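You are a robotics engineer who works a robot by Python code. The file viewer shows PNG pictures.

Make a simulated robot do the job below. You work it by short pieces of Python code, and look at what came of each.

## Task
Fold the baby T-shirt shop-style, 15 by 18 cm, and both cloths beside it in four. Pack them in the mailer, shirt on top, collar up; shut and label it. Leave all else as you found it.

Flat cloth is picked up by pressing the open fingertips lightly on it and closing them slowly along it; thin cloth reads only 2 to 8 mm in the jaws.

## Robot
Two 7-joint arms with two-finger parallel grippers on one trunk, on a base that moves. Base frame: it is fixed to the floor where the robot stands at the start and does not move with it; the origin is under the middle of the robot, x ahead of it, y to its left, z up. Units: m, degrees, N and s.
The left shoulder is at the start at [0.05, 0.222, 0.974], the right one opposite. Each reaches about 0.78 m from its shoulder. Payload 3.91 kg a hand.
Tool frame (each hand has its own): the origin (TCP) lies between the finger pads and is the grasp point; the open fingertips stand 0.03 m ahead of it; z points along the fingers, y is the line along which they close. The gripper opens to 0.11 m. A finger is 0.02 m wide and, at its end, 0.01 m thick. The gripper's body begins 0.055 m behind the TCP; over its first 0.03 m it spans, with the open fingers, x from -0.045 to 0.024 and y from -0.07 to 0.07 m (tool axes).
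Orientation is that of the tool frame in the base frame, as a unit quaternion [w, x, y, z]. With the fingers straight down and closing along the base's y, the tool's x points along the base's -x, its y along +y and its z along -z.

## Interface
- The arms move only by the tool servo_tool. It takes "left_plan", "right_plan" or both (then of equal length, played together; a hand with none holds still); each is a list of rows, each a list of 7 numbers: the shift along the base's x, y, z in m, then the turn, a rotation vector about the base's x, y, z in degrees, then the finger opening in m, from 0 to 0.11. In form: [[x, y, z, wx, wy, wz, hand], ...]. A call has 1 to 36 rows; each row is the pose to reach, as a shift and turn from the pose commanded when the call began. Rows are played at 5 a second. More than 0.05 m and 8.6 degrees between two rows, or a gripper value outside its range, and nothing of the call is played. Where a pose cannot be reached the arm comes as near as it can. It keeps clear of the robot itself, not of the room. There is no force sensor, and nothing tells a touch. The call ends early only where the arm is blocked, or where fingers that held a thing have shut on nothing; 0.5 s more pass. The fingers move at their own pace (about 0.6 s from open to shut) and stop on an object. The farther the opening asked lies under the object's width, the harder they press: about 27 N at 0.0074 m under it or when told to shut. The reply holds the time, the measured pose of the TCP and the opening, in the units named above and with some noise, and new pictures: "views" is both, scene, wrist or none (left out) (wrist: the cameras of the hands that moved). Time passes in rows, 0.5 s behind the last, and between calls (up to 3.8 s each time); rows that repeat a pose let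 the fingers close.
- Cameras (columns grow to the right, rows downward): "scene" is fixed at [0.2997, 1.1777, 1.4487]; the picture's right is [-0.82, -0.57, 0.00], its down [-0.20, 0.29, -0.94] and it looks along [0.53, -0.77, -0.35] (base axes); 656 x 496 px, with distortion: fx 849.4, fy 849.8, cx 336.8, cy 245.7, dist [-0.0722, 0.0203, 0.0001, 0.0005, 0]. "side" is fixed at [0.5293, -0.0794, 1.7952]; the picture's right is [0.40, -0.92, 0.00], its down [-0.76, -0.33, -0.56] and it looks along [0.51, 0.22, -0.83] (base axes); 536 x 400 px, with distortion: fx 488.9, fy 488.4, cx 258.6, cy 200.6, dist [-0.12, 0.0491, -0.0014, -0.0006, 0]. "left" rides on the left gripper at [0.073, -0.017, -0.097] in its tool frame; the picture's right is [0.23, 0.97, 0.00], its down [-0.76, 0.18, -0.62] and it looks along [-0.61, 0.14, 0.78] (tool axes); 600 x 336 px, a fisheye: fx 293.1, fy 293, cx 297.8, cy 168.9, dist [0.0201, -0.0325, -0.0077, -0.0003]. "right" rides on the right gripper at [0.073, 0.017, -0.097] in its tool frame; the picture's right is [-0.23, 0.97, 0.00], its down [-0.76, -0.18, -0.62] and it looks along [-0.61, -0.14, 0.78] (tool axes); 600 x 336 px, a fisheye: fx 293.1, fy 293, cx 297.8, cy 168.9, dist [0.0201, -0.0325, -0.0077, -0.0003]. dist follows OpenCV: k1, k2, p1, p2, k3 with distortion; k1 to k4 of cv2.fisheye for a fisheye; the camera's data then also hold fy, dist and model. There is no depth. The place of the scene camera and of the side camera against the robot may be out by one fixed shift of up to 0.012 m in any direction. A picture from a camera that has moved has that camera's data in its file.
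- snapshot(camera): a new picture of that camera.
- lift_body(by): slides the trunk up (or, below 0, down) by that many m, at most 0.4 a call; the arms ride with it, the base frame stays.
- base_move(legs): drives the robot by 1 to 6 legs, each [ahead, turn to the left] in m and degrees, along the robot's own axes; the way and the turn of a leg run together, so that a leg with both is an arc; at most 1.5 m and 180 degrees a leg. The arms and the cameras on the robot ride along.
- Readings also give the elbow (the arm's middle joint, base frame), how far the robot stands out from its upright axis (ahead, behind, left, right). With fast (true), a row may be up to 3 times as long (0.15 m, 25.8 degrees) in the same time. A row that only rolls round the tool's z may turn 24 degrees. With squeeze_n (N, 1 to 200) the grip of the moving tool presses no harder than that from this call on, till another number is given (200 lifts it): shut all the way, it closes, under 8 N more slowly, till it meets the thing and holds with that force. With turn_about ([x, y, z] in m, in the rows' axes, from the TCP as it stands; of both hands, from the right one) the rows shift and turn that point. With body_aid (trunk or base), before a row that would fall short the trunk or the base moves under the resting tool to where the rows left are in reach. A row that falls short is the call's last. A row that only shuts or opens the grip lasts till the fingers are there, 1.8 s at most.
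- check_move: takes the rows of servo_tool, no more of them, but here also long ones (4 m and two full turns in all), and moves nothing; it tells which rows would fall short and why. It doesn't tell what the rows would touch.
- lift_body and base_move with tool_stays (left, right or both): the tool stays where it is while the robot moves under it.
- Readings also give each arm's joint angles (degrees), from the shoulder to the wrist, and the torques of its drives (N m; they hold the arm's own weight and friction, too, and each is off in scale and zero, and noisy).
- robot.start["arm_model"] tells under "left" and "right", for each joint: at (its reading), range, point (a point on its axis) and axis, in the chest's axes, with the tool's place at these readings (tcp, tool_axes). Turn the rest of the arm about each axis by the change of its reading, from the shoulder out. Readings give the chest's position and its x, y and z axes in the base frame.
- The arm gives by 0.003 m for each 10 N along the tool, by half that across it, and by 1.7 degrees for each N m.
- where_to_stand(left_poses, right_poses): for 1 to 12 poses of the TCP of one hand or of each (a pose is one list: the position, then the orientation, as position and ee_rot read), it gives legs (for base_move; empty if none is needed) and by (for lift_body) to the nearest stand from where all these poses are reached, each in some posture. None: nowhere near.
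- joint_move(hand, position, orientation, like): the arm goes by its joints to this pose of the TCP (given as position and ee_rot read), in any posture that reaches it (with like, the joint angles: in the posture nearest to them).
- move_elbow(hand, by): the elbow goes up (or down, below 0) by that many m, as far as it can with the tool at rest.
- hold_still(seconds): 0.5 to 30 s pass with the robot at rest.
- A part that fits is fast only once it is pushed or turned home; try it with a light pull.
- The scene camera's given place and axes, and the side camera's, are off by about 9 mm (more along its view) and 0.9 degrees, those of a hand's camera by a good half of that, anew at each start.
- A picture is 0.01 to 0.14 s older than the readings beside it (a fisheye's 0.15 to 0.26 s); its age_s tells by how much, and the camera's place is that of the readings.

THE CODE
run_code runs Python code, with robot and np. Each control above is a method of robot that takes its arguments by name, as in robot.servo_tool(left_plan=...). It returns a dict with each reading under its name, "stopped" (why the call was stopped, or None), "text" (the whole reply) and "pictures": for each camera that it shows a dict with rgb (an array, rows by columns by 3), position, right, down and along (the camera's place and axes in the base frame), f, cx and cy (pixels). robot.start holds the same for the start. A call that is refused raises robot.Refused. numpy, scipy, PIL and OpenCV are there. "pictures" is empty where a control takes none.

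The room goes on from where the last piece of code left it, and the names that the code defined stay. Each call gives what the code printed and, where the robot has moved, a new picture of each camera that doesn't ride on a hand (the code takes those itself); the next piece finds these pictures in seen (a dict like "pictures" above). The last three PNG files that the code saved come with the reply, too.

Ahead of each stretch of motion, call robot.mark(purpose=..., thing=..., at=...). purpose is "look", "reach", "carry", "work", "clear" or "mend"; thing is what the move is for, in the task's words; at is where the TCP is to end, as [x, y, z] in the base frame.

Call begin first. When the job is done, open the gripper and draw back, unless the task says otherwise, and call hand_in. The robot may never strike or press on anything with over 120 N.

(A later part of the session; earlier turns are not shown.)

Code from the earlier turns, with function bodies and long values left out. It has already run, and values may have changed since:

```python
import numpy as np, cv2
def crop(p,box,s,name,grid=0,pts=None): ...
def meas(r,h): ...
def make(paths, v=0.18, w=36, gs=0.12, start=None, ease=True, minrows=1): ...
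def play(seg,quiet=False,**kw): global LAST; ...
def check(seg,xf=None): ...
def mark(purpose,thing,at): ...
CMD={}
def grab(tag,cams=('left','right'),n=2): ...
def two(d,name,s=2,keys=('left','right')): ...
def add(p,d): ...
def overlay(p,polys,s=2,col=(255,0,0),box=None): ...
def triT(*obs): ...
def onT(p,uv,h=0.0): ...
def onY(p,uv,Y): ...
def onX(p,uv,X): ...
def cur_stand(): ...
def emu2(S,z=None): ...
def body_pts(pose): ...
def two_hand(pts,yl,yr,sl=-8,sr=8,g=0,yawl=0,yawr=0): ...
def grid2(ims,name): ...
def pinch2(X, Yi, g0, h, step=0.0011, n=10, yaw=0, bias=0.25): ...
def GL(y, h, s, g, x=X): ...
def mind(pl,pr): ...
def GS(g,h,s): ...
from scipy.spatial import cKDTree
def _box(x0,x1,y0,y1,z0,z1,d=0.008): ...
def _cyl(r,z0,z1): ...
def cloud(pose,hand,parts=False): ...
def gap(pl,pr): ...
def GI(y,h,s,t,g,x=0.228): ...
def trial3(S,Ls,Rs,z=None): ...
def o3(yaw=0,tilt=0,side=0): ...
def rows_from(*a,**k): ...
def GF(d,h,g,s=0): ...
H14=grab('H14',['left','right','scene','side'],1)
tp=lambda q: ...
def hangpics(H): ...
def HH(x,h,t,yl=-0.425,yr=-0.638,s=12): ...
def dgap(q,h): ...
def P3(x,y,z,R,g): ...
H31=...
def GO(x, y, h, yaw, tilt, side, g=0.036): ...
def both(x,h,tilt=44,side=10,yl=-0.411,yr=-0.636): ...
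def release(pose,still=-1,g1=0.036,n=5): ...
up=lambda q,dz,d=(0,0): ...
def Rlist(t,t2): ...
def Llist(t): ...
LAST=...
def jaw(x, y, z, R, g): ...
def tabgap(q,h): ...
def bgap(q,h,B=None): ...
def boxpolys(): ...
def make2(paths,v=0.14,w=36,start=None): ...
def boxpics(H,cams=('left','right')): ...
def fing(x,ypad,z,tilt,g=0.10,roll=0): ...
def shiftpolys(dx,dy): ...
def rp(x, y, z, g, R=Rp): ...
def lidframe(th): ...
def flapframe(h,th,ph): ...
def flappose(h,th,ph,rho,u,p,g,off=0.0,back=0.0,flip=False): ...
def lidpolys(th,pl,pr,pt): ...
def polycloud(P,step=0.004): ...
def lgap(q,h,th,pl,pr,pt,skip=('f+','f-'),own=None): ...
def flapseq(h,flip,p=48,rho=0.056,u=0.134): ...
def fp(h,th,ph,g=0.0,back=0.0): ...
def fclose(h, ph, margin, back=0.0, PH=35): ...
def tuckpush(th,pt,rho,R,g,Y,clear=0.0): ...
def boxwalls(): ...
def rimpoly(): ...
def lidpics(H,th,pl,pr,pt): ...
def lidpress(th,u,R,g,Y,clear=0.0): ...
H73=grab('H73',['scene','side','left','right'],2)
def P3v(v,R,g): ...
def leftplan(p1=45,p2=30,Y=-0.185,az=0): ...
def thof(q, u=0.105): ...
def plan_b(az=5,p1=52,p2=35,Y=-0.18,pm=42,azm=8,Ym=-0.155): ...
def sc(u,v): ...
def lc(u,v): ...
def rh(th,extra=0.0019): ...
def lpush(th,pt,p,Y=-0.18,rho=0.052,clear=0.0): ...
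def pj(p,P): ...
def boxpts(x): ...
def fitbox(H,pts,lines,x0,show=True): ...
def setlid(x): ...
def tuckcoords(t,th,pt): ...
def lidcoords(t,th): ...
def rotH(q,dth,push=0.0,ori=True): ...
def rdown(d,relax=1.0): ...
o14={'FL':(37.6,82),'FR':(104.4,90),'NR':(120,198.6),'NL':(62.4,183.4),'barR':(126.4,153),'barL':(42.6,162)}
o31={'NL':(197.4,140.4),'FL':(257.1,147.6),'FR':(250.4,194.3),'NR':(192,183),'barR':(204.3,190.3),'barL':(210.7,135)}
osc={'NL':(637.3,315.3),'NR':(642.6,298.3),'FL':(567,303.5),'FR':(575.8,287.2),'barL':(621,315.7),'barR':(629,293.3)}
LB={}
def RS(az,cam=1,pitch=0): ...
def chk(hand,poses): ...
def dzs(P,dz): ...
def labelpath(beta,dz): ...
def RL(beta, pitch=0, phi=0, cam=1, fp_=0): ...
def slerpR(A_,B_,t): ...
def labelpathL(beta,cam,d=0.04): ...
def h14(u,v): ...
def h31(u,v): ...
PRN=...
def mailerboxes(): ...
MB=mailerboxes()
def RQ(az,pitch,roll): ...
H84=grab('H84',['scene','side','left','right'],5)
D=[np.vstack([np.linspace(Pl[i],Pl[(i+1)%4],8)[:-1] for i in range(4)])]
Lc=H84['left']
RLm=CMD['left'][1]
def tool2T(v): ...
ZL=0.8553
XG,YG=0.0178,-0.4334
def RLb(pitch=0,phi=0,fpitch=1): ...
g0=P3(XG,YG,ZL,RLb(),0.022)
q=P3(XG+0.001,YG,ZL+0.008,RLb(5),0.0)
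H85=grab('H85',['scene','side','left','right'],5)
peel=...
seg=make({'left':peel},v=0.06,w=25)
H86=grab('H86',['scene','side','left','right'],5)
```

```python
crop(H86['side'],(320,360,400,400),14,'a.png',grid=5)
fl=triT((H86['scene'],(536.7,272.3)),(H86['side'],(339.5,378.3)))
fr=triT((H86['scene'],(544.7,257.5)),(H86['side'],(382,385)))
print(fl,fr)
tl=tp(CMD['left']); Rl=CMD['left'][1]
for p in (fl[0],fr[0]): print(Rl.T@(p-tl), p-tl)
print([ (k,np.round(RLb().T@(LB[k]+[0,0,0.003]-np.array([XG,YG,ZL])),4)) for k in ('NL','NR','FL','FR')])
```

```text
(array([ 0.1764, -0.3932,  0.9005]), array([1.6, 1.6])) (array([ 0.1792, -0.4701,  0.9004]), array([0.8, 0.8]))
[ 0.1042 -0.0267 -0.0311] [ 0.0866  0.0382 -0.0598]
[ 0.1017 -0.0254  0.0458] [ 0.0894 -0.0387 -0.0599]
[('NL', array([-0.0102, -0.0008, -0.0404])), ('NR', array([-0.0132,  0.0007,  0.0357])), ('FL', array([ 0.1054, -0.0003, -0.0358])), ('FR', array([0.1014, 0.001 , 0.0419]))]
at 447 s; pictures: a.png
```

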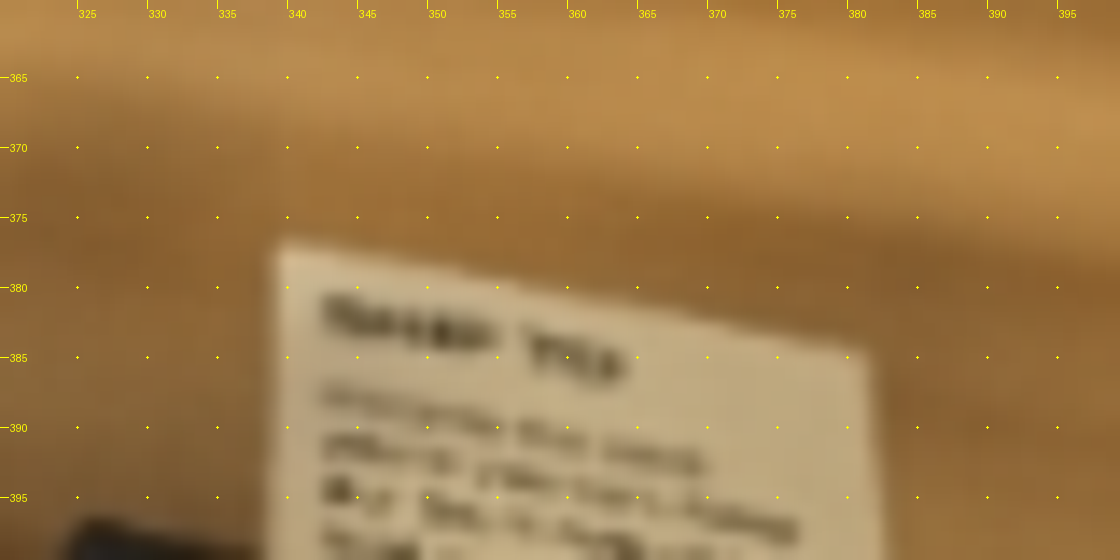

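```python
def lidpt(u,y,z):
    H,eu,en,ey=lidframe(0); p=H+eu*u+ey*y; return np.array([p[0],p[1],z])
PHI=86.5
def Lplace(z,roll=0,y=-0.046,u=0.119,g=0.0,fpitch=3): return P3v(lidpt(u,y,z),RLb(roll,PHI,fpitch),g)
RP=o3(-4,0,4)
def Rpress(u,y,z): return P3v(lidpt(u,y,z),RP,0.0)
Lc_=[P3(0.175,-0.405,0.958,RLb(10,27,2),0.0),P3(0.275,-0.335,0.948,RLb(3,62,3),0.0),Lplace(0.932,0,u=0.135),Lplace(0.922,0)]
Rc_=[P3(0.384,-0.232,0.945,o3(-1,-3,14),0.0),P3(0.388,-0.212,0.962,o3(-3,-1,8),0.0),Rpress(0.113,0.028,0.962),Rpress(0.115,0.030,0.955)]
seg=make({'left':Lc_,'right':Rc_},v=0.14,w=32)
print(len(seg['left']),check(seg)['text'])
def labcloud(q,droop=0.028):
    xs=np.linspace(-0.012,0.104,12); zs=np.linspace(-0.038,0.04,8)
    P=np.array([[x,-droop*(max(x-0.01,0)/0.094)**1.5,z] for x in xs for z in zs]); return tp(q)+P@q[1].T
for a,b in zip(seg['left'],seg['right']):
    lc_=labcloud(a)
    print(np.round(tp(a),3),np.round(tp(b),3),gap(a,b),bgap(a,'left',MB)[:2],bgap(a,'left',PRN)[0],'label low',lc_[:,2].min().round(3),'to right',round(cKDTree(cloud(b,'right')).query(lc_)[0].min(),3))
print(bgap(Lplace(0.901),'left',MB),np.round(tp(Lplace(0.901)),4))
```

```text
16 every row is in reach
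[ 0.1  -0.43  0.96] [ 0.38  -0.244  0.917] (0.1757, 'cam', 'block') (0.132, 'cam') 0.0596 label low 0.899 to right 0.198
[ 0.12  -0.425  0.96 ] [ 0.381 -0.241  0.926] (0.1705, 'cam', 'block') (0.1257, 'cam') 0.0625 label low 0.901 to right 0.185
[ 0.139 -0.419  0.959] [ 0.382 -0.238  0.934] (0.1669, 'cam', 'block') (0.1201, 'cam') 0.0657 label low 0.904 to right 0.173
[ 0.159 -0.412  0.958] [ 0.383 -0.235  0.941] (0.1644, 'cam', 'block') (0.1148, 'cam') 0.067 label low 0.908 to right 0.162
[ 0.177 -0.404  0.958] [ 0.384 -0.232  0.945] (0.1627, 'cam', 'block') (0.1105, 'cam') 0.0659 label low 0.911 to right 0.153
[ 0.195 -0.395  0.957] [ 0.385 -0.228  0.95 ] (0.1632, 'cam', 'block') (0.1092, 'cam') 0.066 label low 0.911 to right 0.141
[ 0.212 -0.384  0.955] [ 0.386 -0.225  0.954] (0.1648, 'cam', 'block') (0.1025, 'f-') 0.0662 label low 0.912 to right 0.127
[ 0.228 -0.372  0.954] [ 0.386 -0.221  0.957] (0.1595, 'f+', 'block') (0.0877, 'f-') 0.0668 label low 0.912 to right 0.112
[ 0.244 -0.359  0.952] [ 0.387 -0.218  0.96 ] (0.1478, 'f+', 'block') (0.0752, 'f-') 0.0685 label low 0.912 to right 0.095
[ 0.262 -0.345  0.95 ] [ 0.388 -0.215  0.962] (0.1353, 'f+', 'rail') (0.0644, 'f-') 0.0735 label low 0.912 to right 0.078
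[ 0.28  -0.331  0.947] [ 0.388 -0.211  0.962] (0.1218, 'f+', 'rail') (0.0559, 'f-') 0.0818 label low 0.912 to right 0.062
[ 0.301 -0.312  0.945] [ 0.389 -0.207  0.962] (0.1072, 'f+', 'f+') (0.0475, 'f-') 0.0923 label low 0.911 to right 0.051
[ 0.322 -0.292  0.941] [ 0.389 -0.204  0.962] (0.0836, 'f+', 'f+') (0.0418, 'f-') 0.0992 label low 0.909 to right 0.042
[ 0.345 -0.276  0.937] [ 0.389 -0.2    0.962] (0.0653, 'f+', 'f+') (0.0374, 'f-') 0.0969 label low 0.906 to right 0.039
[ 0.367 -0.27   0.93 ] [ 0.389 -0.197  0.961] (0.0585, 'f+', 'f+') (0.021, 'rail') 0.0858 label low 0.9 to right 0.041
[ 0.378 -0.271  0.922] [ 0.388 -0.195  0.955] (0.0572, 'f+', 'f+') (0.0093, 'rail') 0.0808 label low 0.892 to right 0.043
(0.0016, 'f-', 'm4') [ 0.3781 -0.2709  0.901 ]
at 447 s; pictures: scene, side
```

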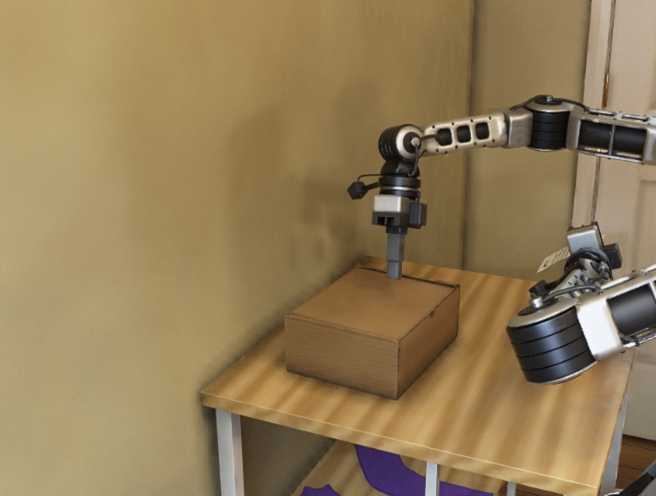

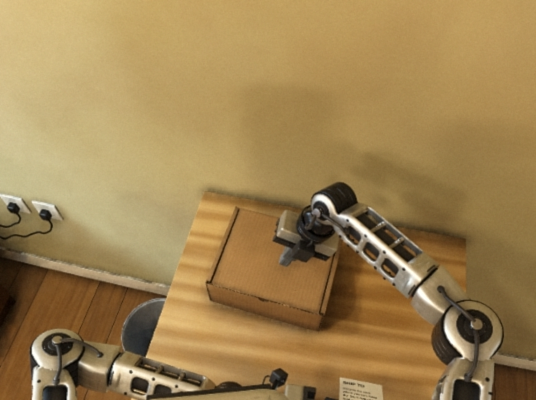

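```python
Lc_=[P3(0.175,-0.405,0.958,RLb(10,27,2),0.0),P3(0.275,-0.335,0.950,RLb(3,62,3),0.0),Lplace(0.938,0,u=0.137),Lplace(0.928,0)]
Rc_[-1]=Rpress(0.115,0.030,0.958)
seg=make({'left':Lc_,'right':Rc_},v=0.12,w=30)
print(len(seg['left']),check(seg)['text'])
mark('carry','label',tp(Lc_[-1]))
r=play(seg)
H87=grab('H87',['scene','side','left','right'],5)
two({'left':H87['left'],'right':H87['right']},'a.png')
crop(H87['scene'],(280,200,520,410),6,'b.png',grid=10)
crop(H87['side'],(190,200,345,345),8,'c.png',grid=10)
```

```text
17 every row is in reach
left tcp [ 0.3482 -0.2707  0.9295] tip [ 0.3782 -0.2713  0.9281] err mm [ 0.1 -0.5 -0.1] 0.3deg grip 0.0003 q [79.2, 7.0, -112.0, 97.3, -14.3, -82.6, 21.0] tau [9.01, -1.33, 2.83, 0.56, -0.7, -0.28, -0.12]
right tcp [ 0.3871 -0.1978  0.9881] tip [ 0.3873 -0.1955  0.9582] err mm [-0.4 -0.3  0.2] 0.3deg grip 0.0 q [101.0, -1.9, -100.0, 40.5, -72.8, 88.2, 56.3] tau [9.65, 1.71, 1.78, -0.35, -0.19, 0.02, -0.03]
t 450.5 stopped None chest [-0.177  -0.3015  1.1106]
at 451 s; pictures: scene, side, a.png, b.png, c.png
```

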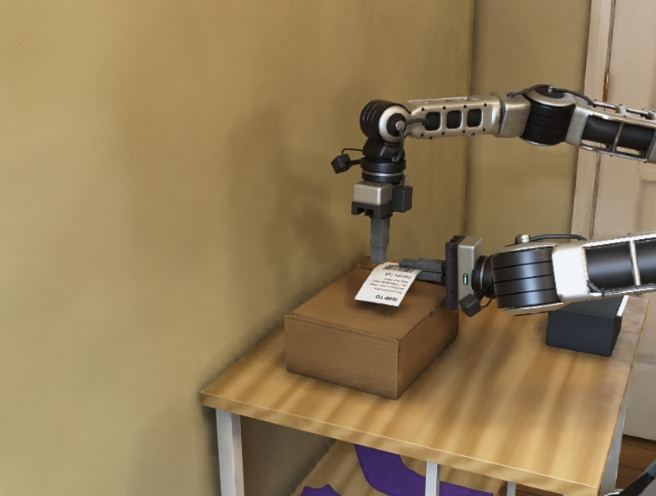

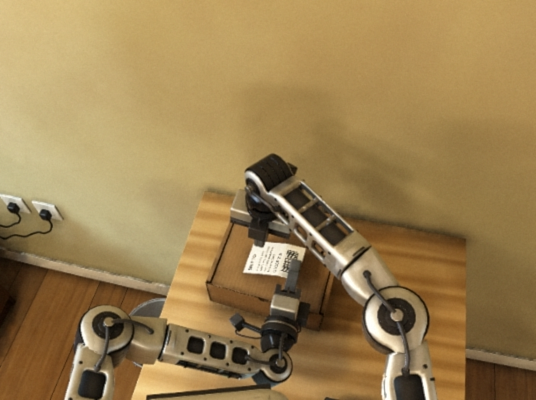

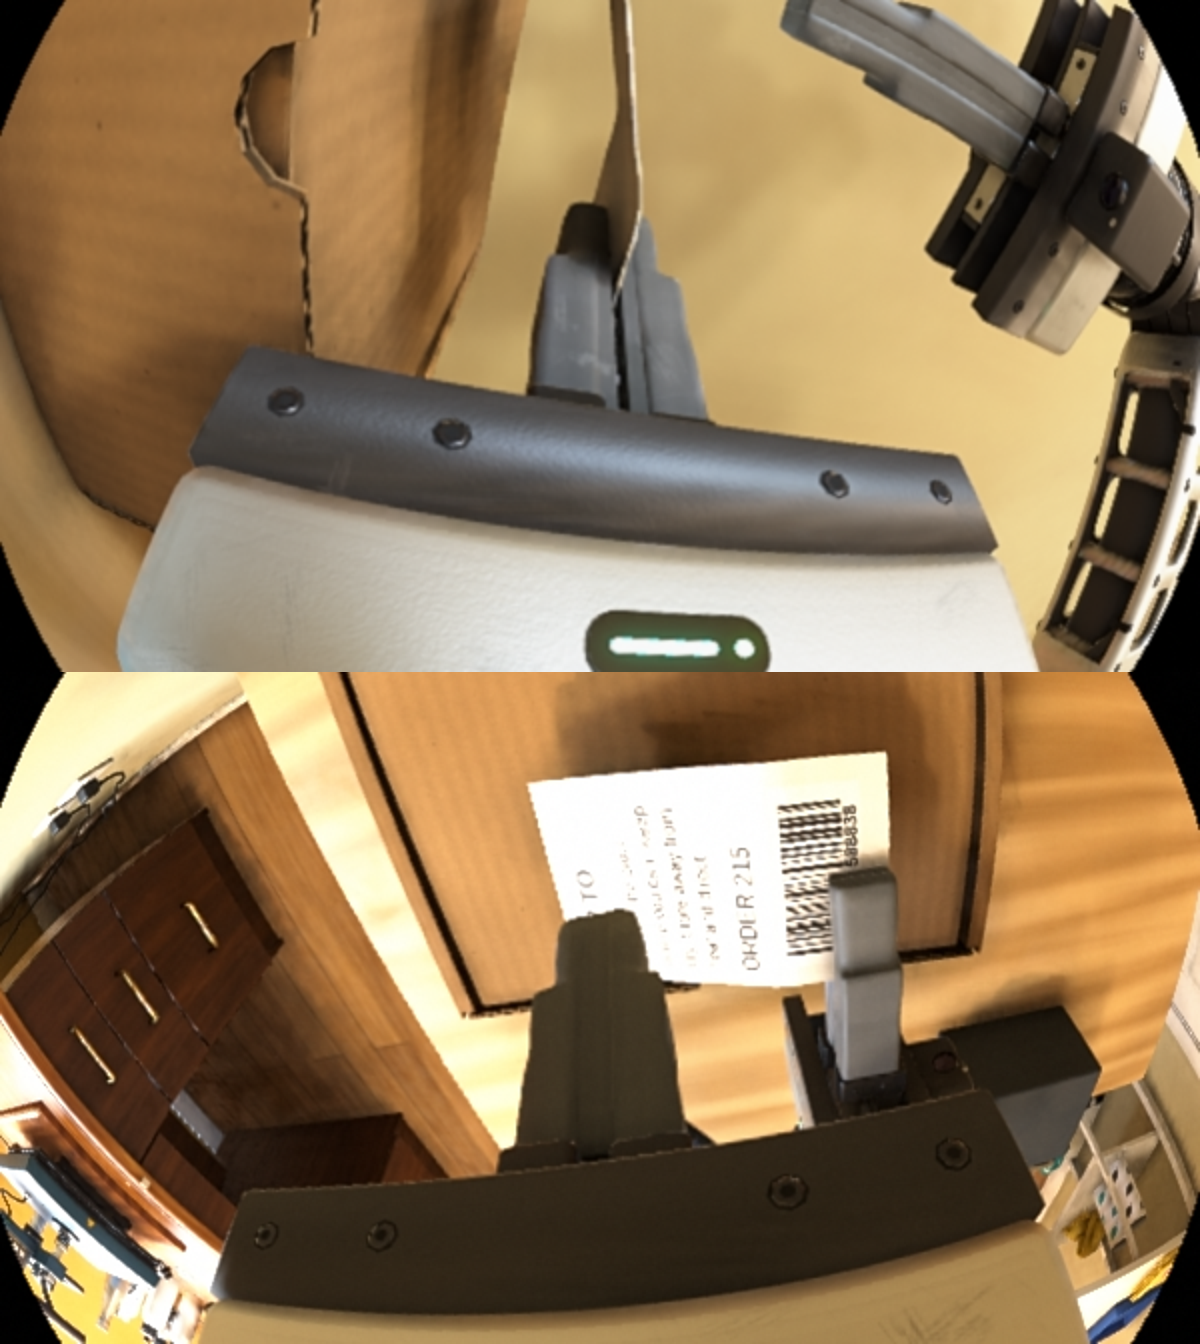

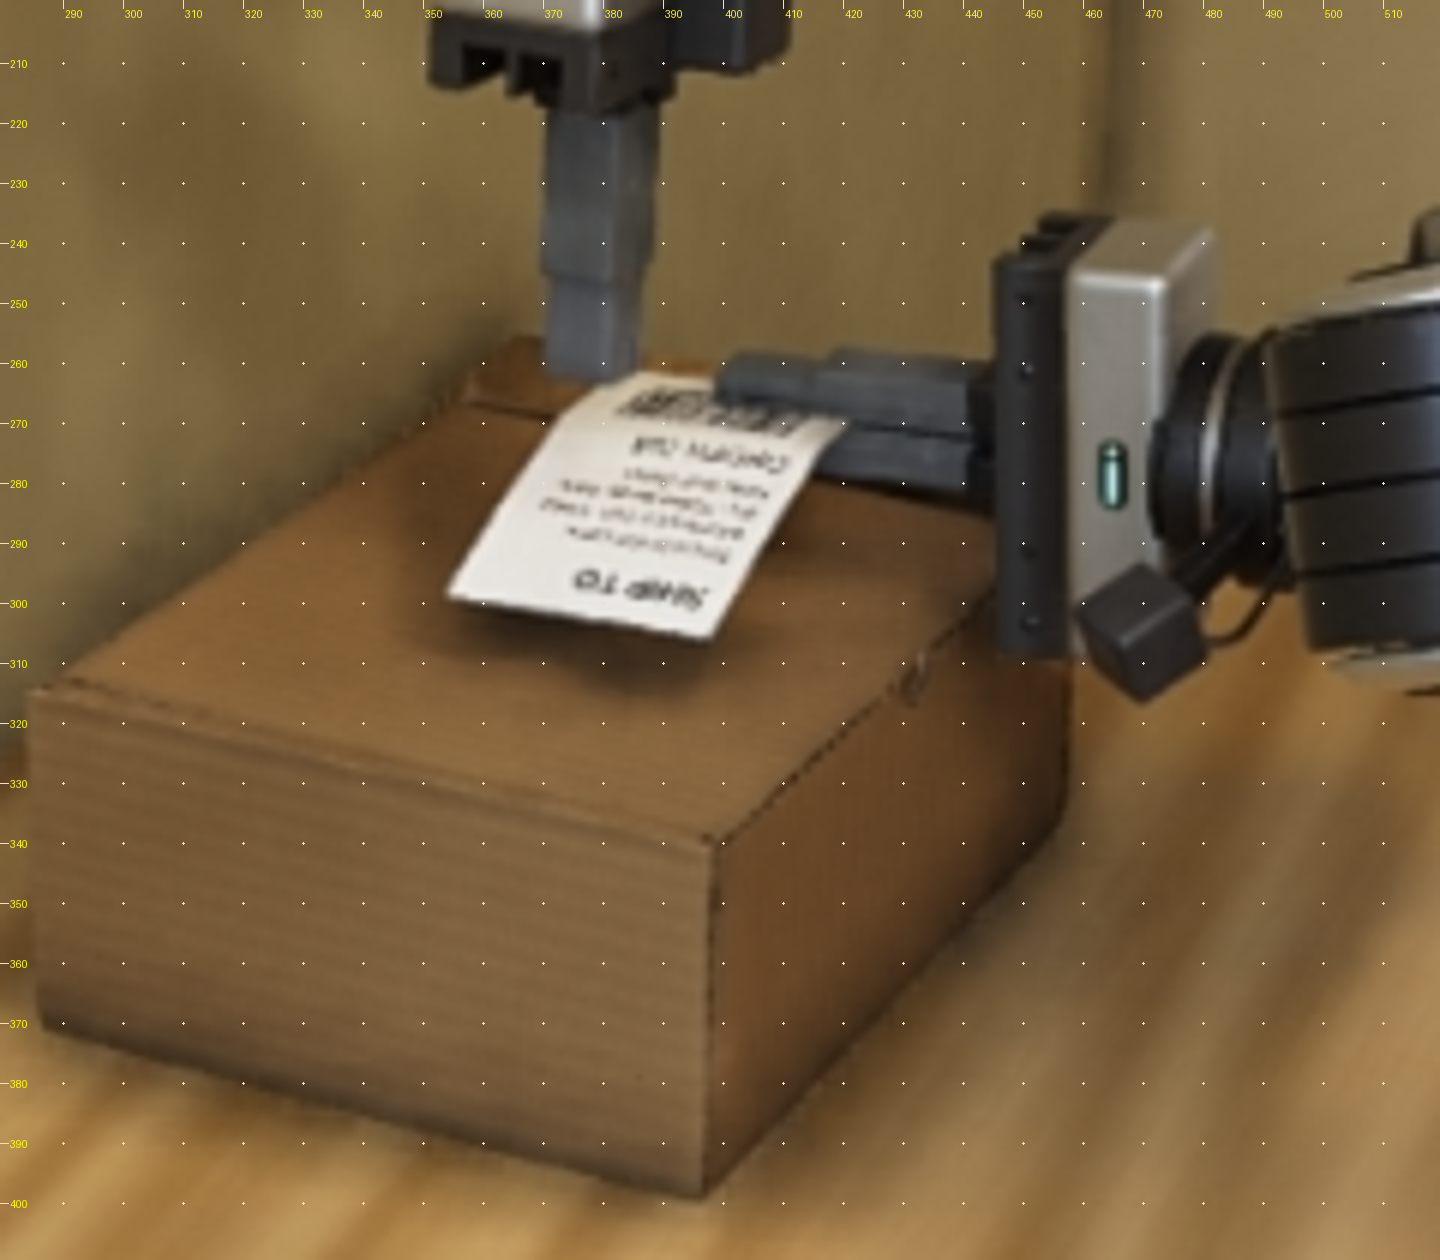

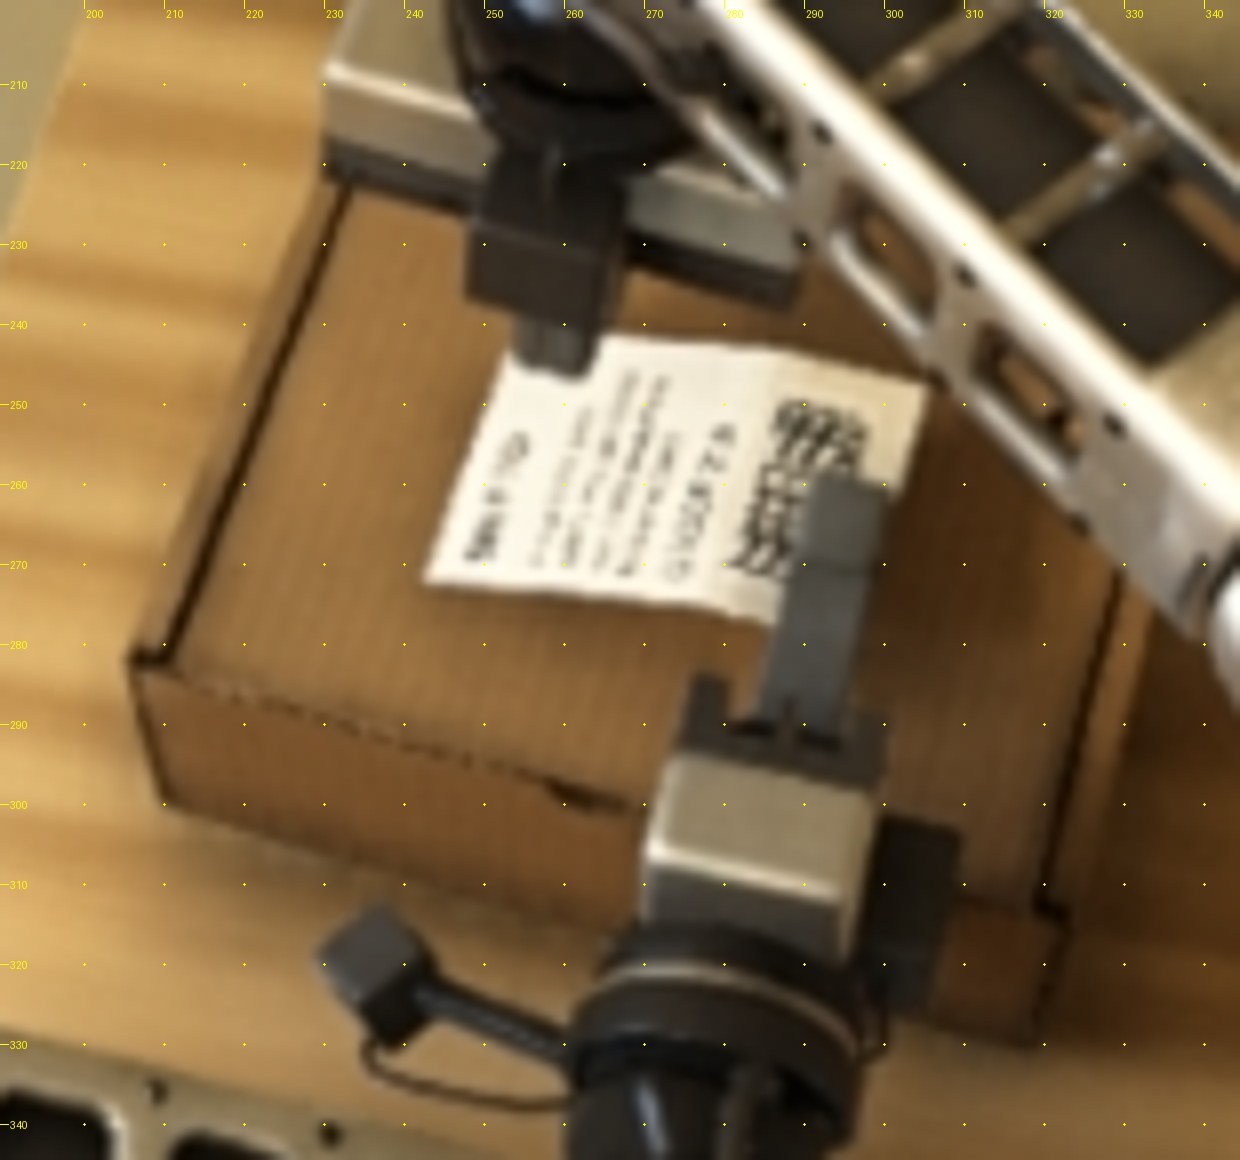

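```python
def boxc(p):
    H,eu,en,ey=lidframe(0); d=p-H; return np.round([d@eu,d@ey,p[2]],4)
a=triT((H87['scene'],(353.7,299)),(H87['right'],(263.8,55.5))); b=triT((H87['scene'],(398,306)),(H87['side'],(242.2,272.4)))
c=triT((H87['side'],(305.6,247.7)),(H87['right'],(443,39.8)),(H87['scene'],(385.5,261.3)))
for p in (a,b,c): print(p,boxc(p[0]))
# the front rim in the left camera: intersect with the wall's outer plane
H_,eu_,en_,ey_=lidframe(0)
for uv in ((152.5,100),(154,170),(156,10)):
    p0=onX(H87['left'],uv,0.28); p1=onX(H87['left'],uv,0.32); t=(0.194-(p0-H_)@eu_)/((p1-p0)@eu_); print(boxc(p0+t*(p1-p0)))
print(boxc(tp(CMD['left'])))
```

```text
(array([ 0.4196, -0.1738,  0.8973]), array([1.6, 1.6])) [0.0847 0.0539 0.8973]
(array([ 0.3449, -0.171 ,  0.8992]), array([0.6, 0.6])) [0.1594 0.0512 0.8992]
(array([ 0.4125, -0.2856,  0.9234]), array([2.6, 2.1, 1. ])) [ 0.0836 -0.0581  0.9234]
[ 0.194  -0.0154  0.8816]
[ 0.194  -0.039   0.8811]
[0.194  0.0084 0.8814]
[ 0.119 -0.046  0.928]
at 451 s; pictures: none, as the robot has not moved
```

```python
UL=0.121
Lc_=[Lplace(0.912,3,y=-0.045),Lplace(0.9015,7,y=-0.0445),Lplace(0.9015,7,y=-0.0445),Lplace(0.9015,7,y=-0.0445)]
Rc_=[Rpress(0.118,0.036,0.935),Rpress(UL,0.040,0.908),Rpress(UL,0.040,0.887),Rpress(UL,0.040,0.8774)]
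seg=make({'left':Lc_[:3],'right':Rc_[:3]},v=0.06,w=20)
s2=make({'left':Lc_[3:],'right':Rc_[3:]},v=0.022,w=20,start={'left':Lc_[2],'right':Rc_[2]})
seg={h:seg[h]+s2[h] for h in seg}
print(len(seg['left']),check(seg)['text'])
for a,b in zip(seg['left'],seg['right']): print(np.round(tp(a),4),np.round(tp(b),4),gap(a,b),bgap(a,'left',MB)[:2])
```

```text
12 every row is in reach
[ 0.3781 -0.2706  0.924 ] [ 0.3871 -0.1938  0.9531] (0.0559, 'f+', 'f+') (0.0093, 'rail')
[ 0.3781 -0.2702  0.9167] [ 0.386  -0.1911  0.9432] (0.056, 'f+', 'f+') (0.0089, 'rail')
[ 0.3781 -0.2698  0.911 ] [ 0.3849 -0.1888  0.9331] (0.0552, 'f+', 'f+') (0.0089, 'rail')
[ 0.3782 -0.2696  0.9058] [ 0.3836 -0.1867  0.923 ] (0.0545, 'f+', 'f+') (0.0055, 'f-')
[ 0.3782 -0.2694  0.902 ] [ 0.3825 -0.1852  0.9128] (0.0535, 'f+', 'f+') (0.0015, 'f-')
[ 0.3782 -0.2694  0.9015] [ 0.3824 -0.185   0.9025] (0.0502, 'rail', 'block') (0.0008, 'f-')
[ 0.3782 -0.2694  0.9015] [ 0.3824 -0.185   0.8922] (0.0454, 'rail', 'block') (0.0008, 'f-')
[ 0.3782 -0.2694  0.9015] [ 0.3824 -0.185   0.887 ] (0.0437, 'rail', 'block') (0.0008, 'f-')
[ 0.3782 -0.2694  0.9015] [ 0.3824 -0.185   0.8854] (0.0433, 'rail', 'block') (0.0008, 'f-')
[ 0.3782 -0.2694  0.9015] [ 0.3824 -0.185   0.8822] (0.0427, 'rail', 'block') (0.0008, 'f-')
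[ 0.3782 -0.2694  0.9015] [ 0.3824 -0.185   0.879 ] (0.042, 'f+', 'rail') (0.0008, 'f-')
[ 0.3782 -0.2694  0.9015] [ 0.3824 -0.185   0.8774] (0.0404, 'f+', 'rail') (0.0008, 'f-')
at 451 s; pictures: scene, side
```

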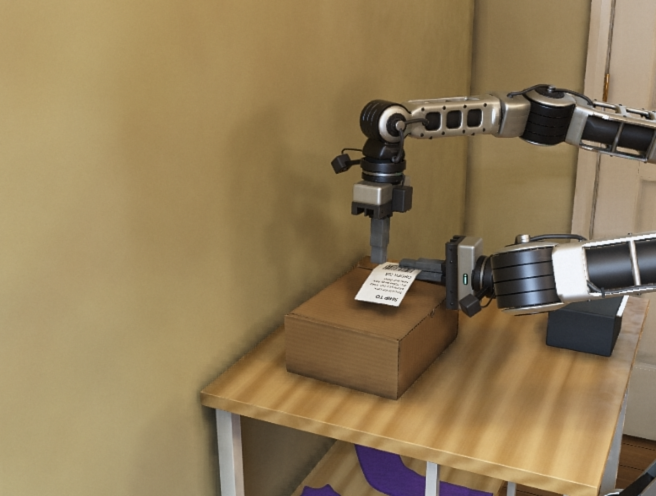

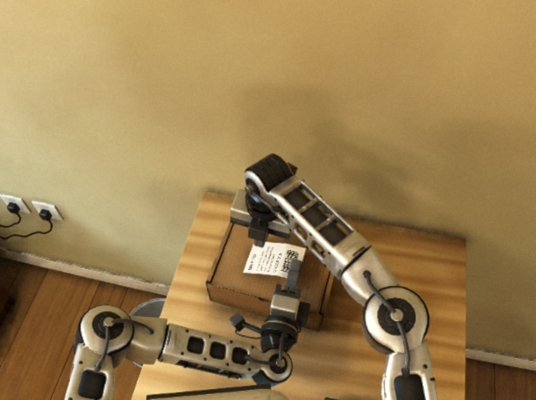

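```python
LPL=Lplace(0.903,7,y=-0.0445)
Lc_=[Lplace(0.913,3,y=-0.045),LPL,LPL,LPL]
seg=make({'left':Lc_[:3],'right':Rc_[:3]},v=0.06,w=20)
s2=make({'left':Lc_[3:],'right':Rc_[3:]},v=0.022,w=20,start={'left':Lc_[2],'right':Rc_[2]})
seg={h:seg[h]+s2[h] for h in seg}
mark('work','label',tp(Rc_[-1]))
r=play(seg)
H88=grab('H88',['scene','side','left','right'],5)
two({'left':H88['left'],'right':H88['right']},'a.png')
crop(H88['scene'],(280,200,520,410),6,'b.png',grid=10)
crop(H88['side'],(190,200,345,345),8,'c.png',grid=10)
```

```text
left tcp [ 0.3485 -0.2682  0.9044] tip [ 0.3784 -0.269   0.9027] err mm [ 0.2  0.3 -0.3] 0.4deg grip 0.0003 q [74.8, 7.5, -111.5, 94.7, -18.3, -80.7, 27.8] tau [8.45, -2.51, 3.28, 1.04, -0.89, -0.12, -0.1]
right tcp [ 0.3825 -0.1871  0.9097] tip [ 0.3827 -0.1849  0.8798] err mm [ 0.3 -0.   2.4] 0.3deg grip 0.0 q [93.5, -2.9, -102.6, 41.7, -75.9, 80.6, 57.8] tau [7.88, 1.4, 1.0, 0.71, -0.28, -0.23, 0.01]
t 453.1 stopped None chest [-0.1773 -0.3015  1.1106]
at 453 s; pictures: scene, side, a.png, b.png, c.png
```

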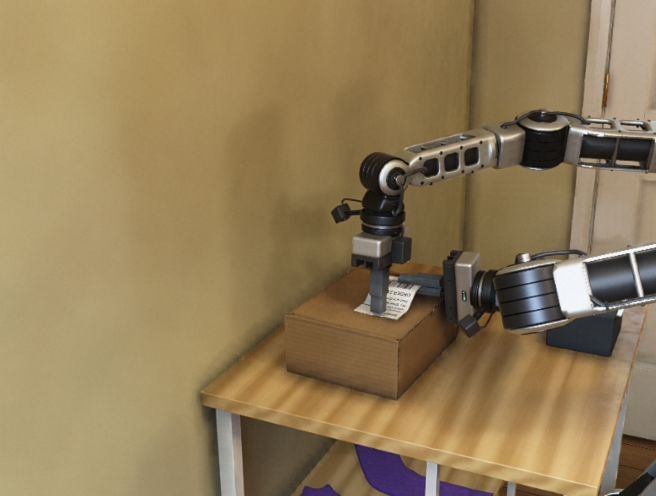

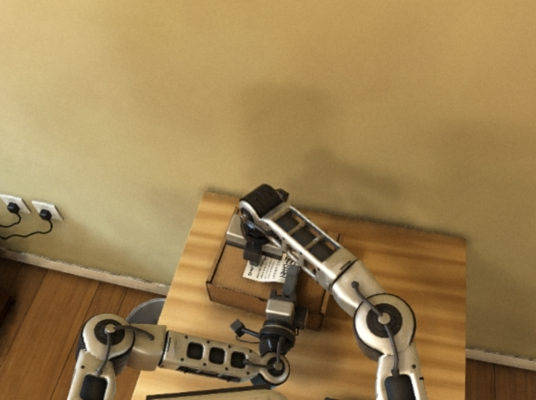

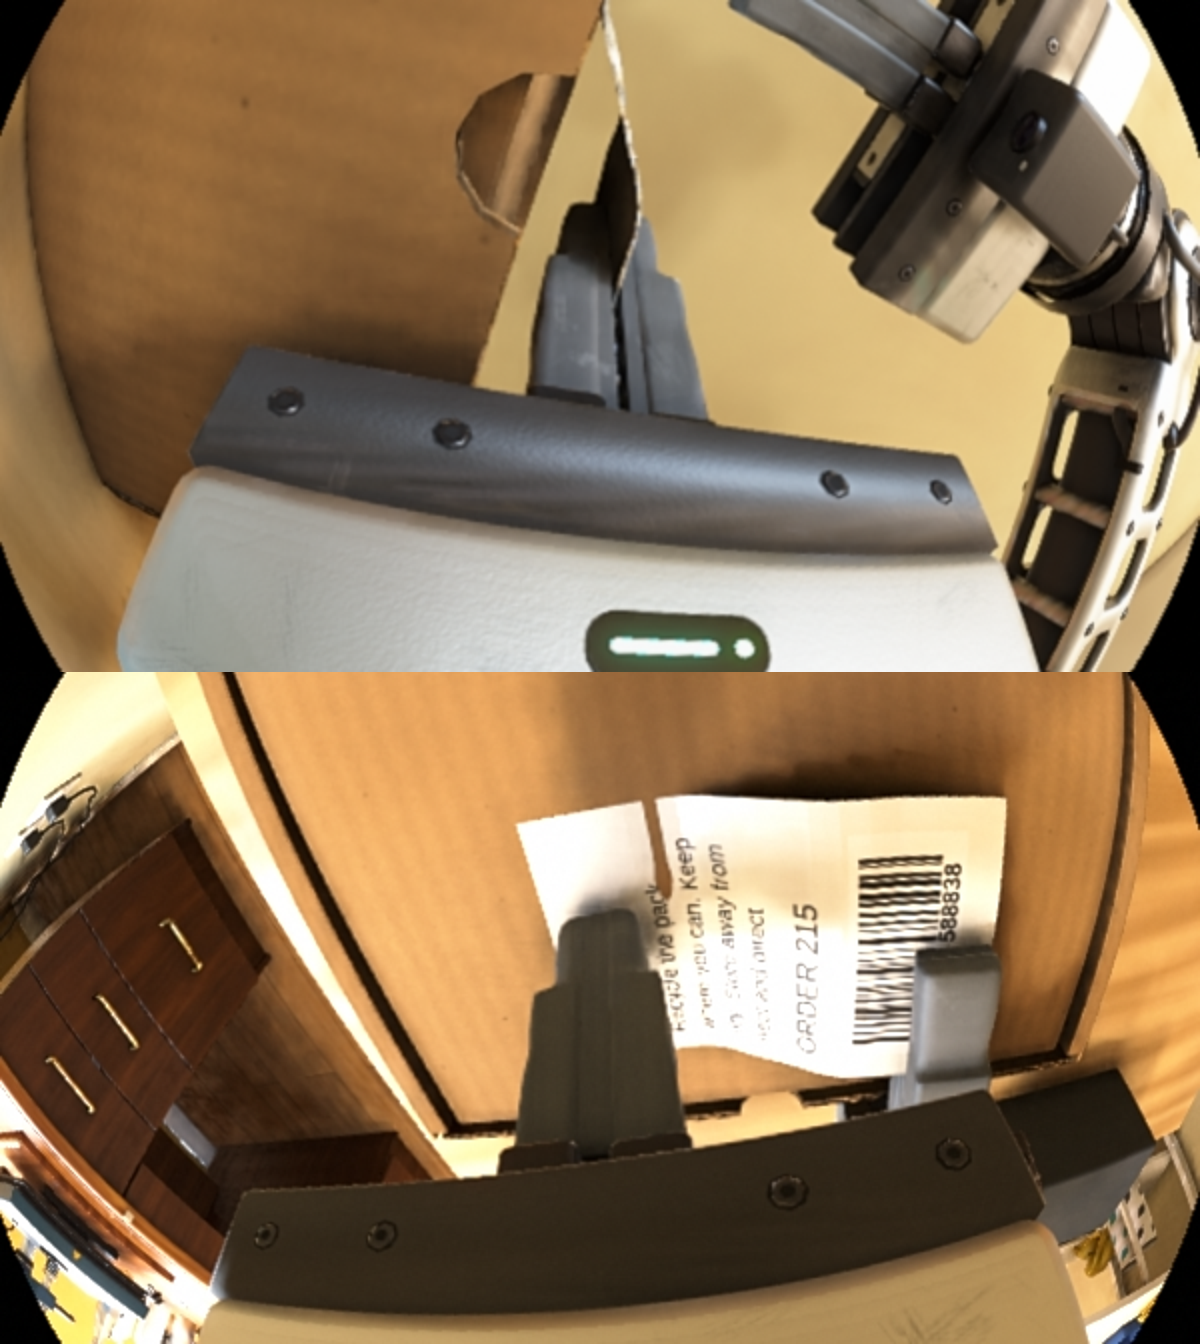

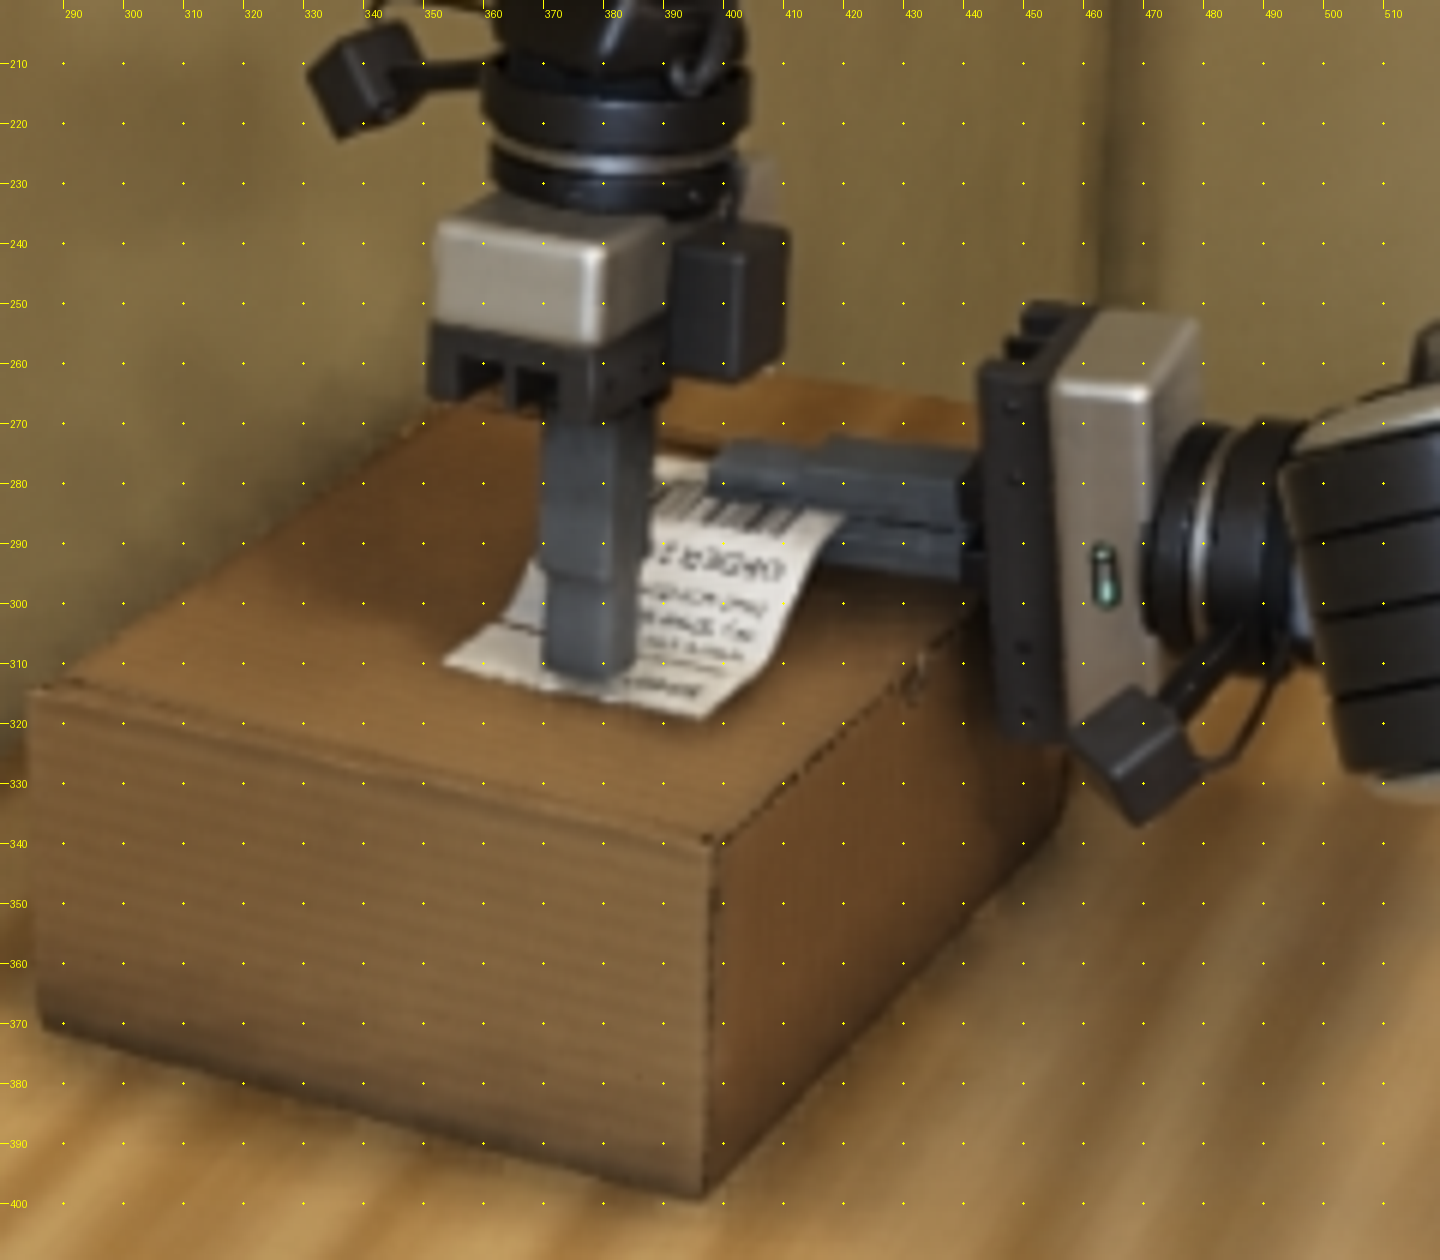

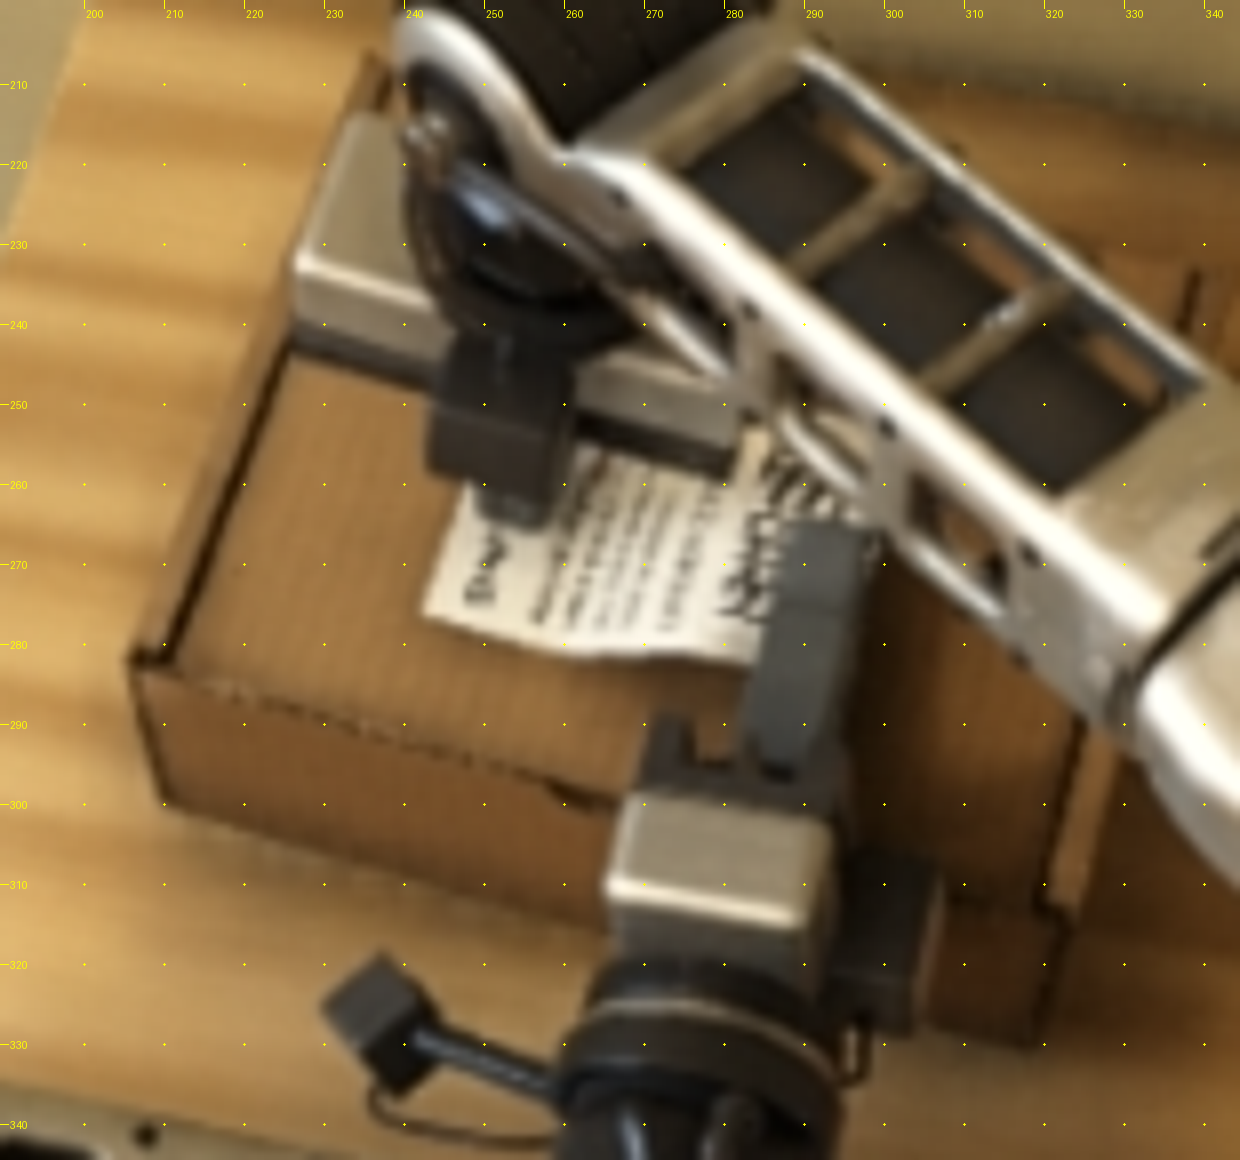

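```python
H_,eu_,en_,ey_=lidframe(0)
p0,R_,_=CMD['left']; yv=R_[:,1]
rel=[(p0+yv*0.003,R_,0.0),(p0+yv*0.0065,R_,0.014),(p0+yv*0.0068,R_,0.014)]
t1=tp(rel[-1])
out=[P3v(t1-ey_*0.027+eu_*0.010,R_,0.016),P3v(t1-ey_*0.033+eu_*0.06+[0,0,0.004],RLb(4,PHI,5),0.022),P3v(t1-ey_*0.02+eu_*0.115+[0,0,0.012],RLb(0,PHI-5,8),0.03)]
s2=make({'left':out},v=0.07,w=20,start={'left':rel[-1]})
seg={'left':rel[1:]+s2['left']}
print(len(seg['left']),check(seg)['text'])
for a in seg['left']: print(np.round(tp(a),4),round(a[2],3),gap(a,CMD['right'])[0],bgap(a,'left',MB)[:2],bgap(a,'left',PRN)[0])
mark('clear','label',tp(out[-1]))
r=play(seg)
H89=grab('H89',['scene','side','left','right'],5)
two({'left':H89['left'],'right':H89['right']},'a.png')
crop(H89['scene'],(280,200,520,410),6,'b.png',grid=10)
crop(H89['side'],(190,200,345,345),8,'c.png',grid=10)
```

```text
13 every row is in reach
[ 0.3786 -0.2686  0.9094] 0.014 0.0257 (0.0018, 'f-') 0.0772
[ 0.3786 -0.2686  0.9097] 0.014 0.0254 (0.0021, 'f-') 0.0774
[ 0.3768 -0.2771  0.9097] 0.014 0.0293 (0.0019, 'f-') 0.0703
[ 0.371  -0.2912  0.9097] 0.015 0.0394 (0.0014, 'f-') 0.059
[ 0.363  -0.2953  0.9097] 0.017 0.0433 (0.0009, 'f-') 0.0556
[ 0.3506 -0.2962  0.9104] 0.018 0.0475 (0.0011, 'f-') 0.0557
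[ 0.3354 -0.2968  0.9118] 0.02 0.0525 (0.002, 'f-') 0.0566
[ 0.3202 -0.2971  0.9133] 0.022 0.0582 (0.0035, 'f-') 0.0585
[ 0.307  -0.2968  0.9148] 0.023 0.0652 (0.0102, 'f-') 0.0631
[ 0.294  -0.2941  0.9165] 0.025 0.0722 (0.0134, 'f-') 0.0665
[ 0.2812 -0.2895  0.9184] 0.027 0.0795 (0.0239, 'f-') 0.0716
[ 0.2686 -0.2834  0.9206] 0.029 0.085 (0.0365, 'f-') 0.0776
[ 0.2624 -0.2801  0.9217] 0.03 0.0872 (0.0431, 'f-') 0.0807
left tcp [ 0.2328 -0.2766  0.9267] tip [ 0.2623 -0.28    0.9225] err mm [-0.1  0.1  0.8] 0.1deg grip 0.0292 q [77.9, 10.1, -115.0, 121.2, -14.5, -97.4, 17.4] tau [7.47, -1.37, 2.88, 1.18, -0.52, -0.28, -0.18]
right tcp [ 0.3824 -0.1872  0.908 ] tip [ 0.3826 -0.185   0.8781] err mm [ 0.2 -0.1  0.7] 0.3deg grip 0.0 q [93.3, -2.8, -102.7, 41.8, -76.0, 80.4, 57.9] tau [8.85, 1.11, 1.83, -0.44, -0.17, 0.07, -0.04]
t 456.1 stopped None chest [-0.1772 -0.3015  1.1106]
at 456 s; pictures: scene, side, a.png, b.png, c.png
```

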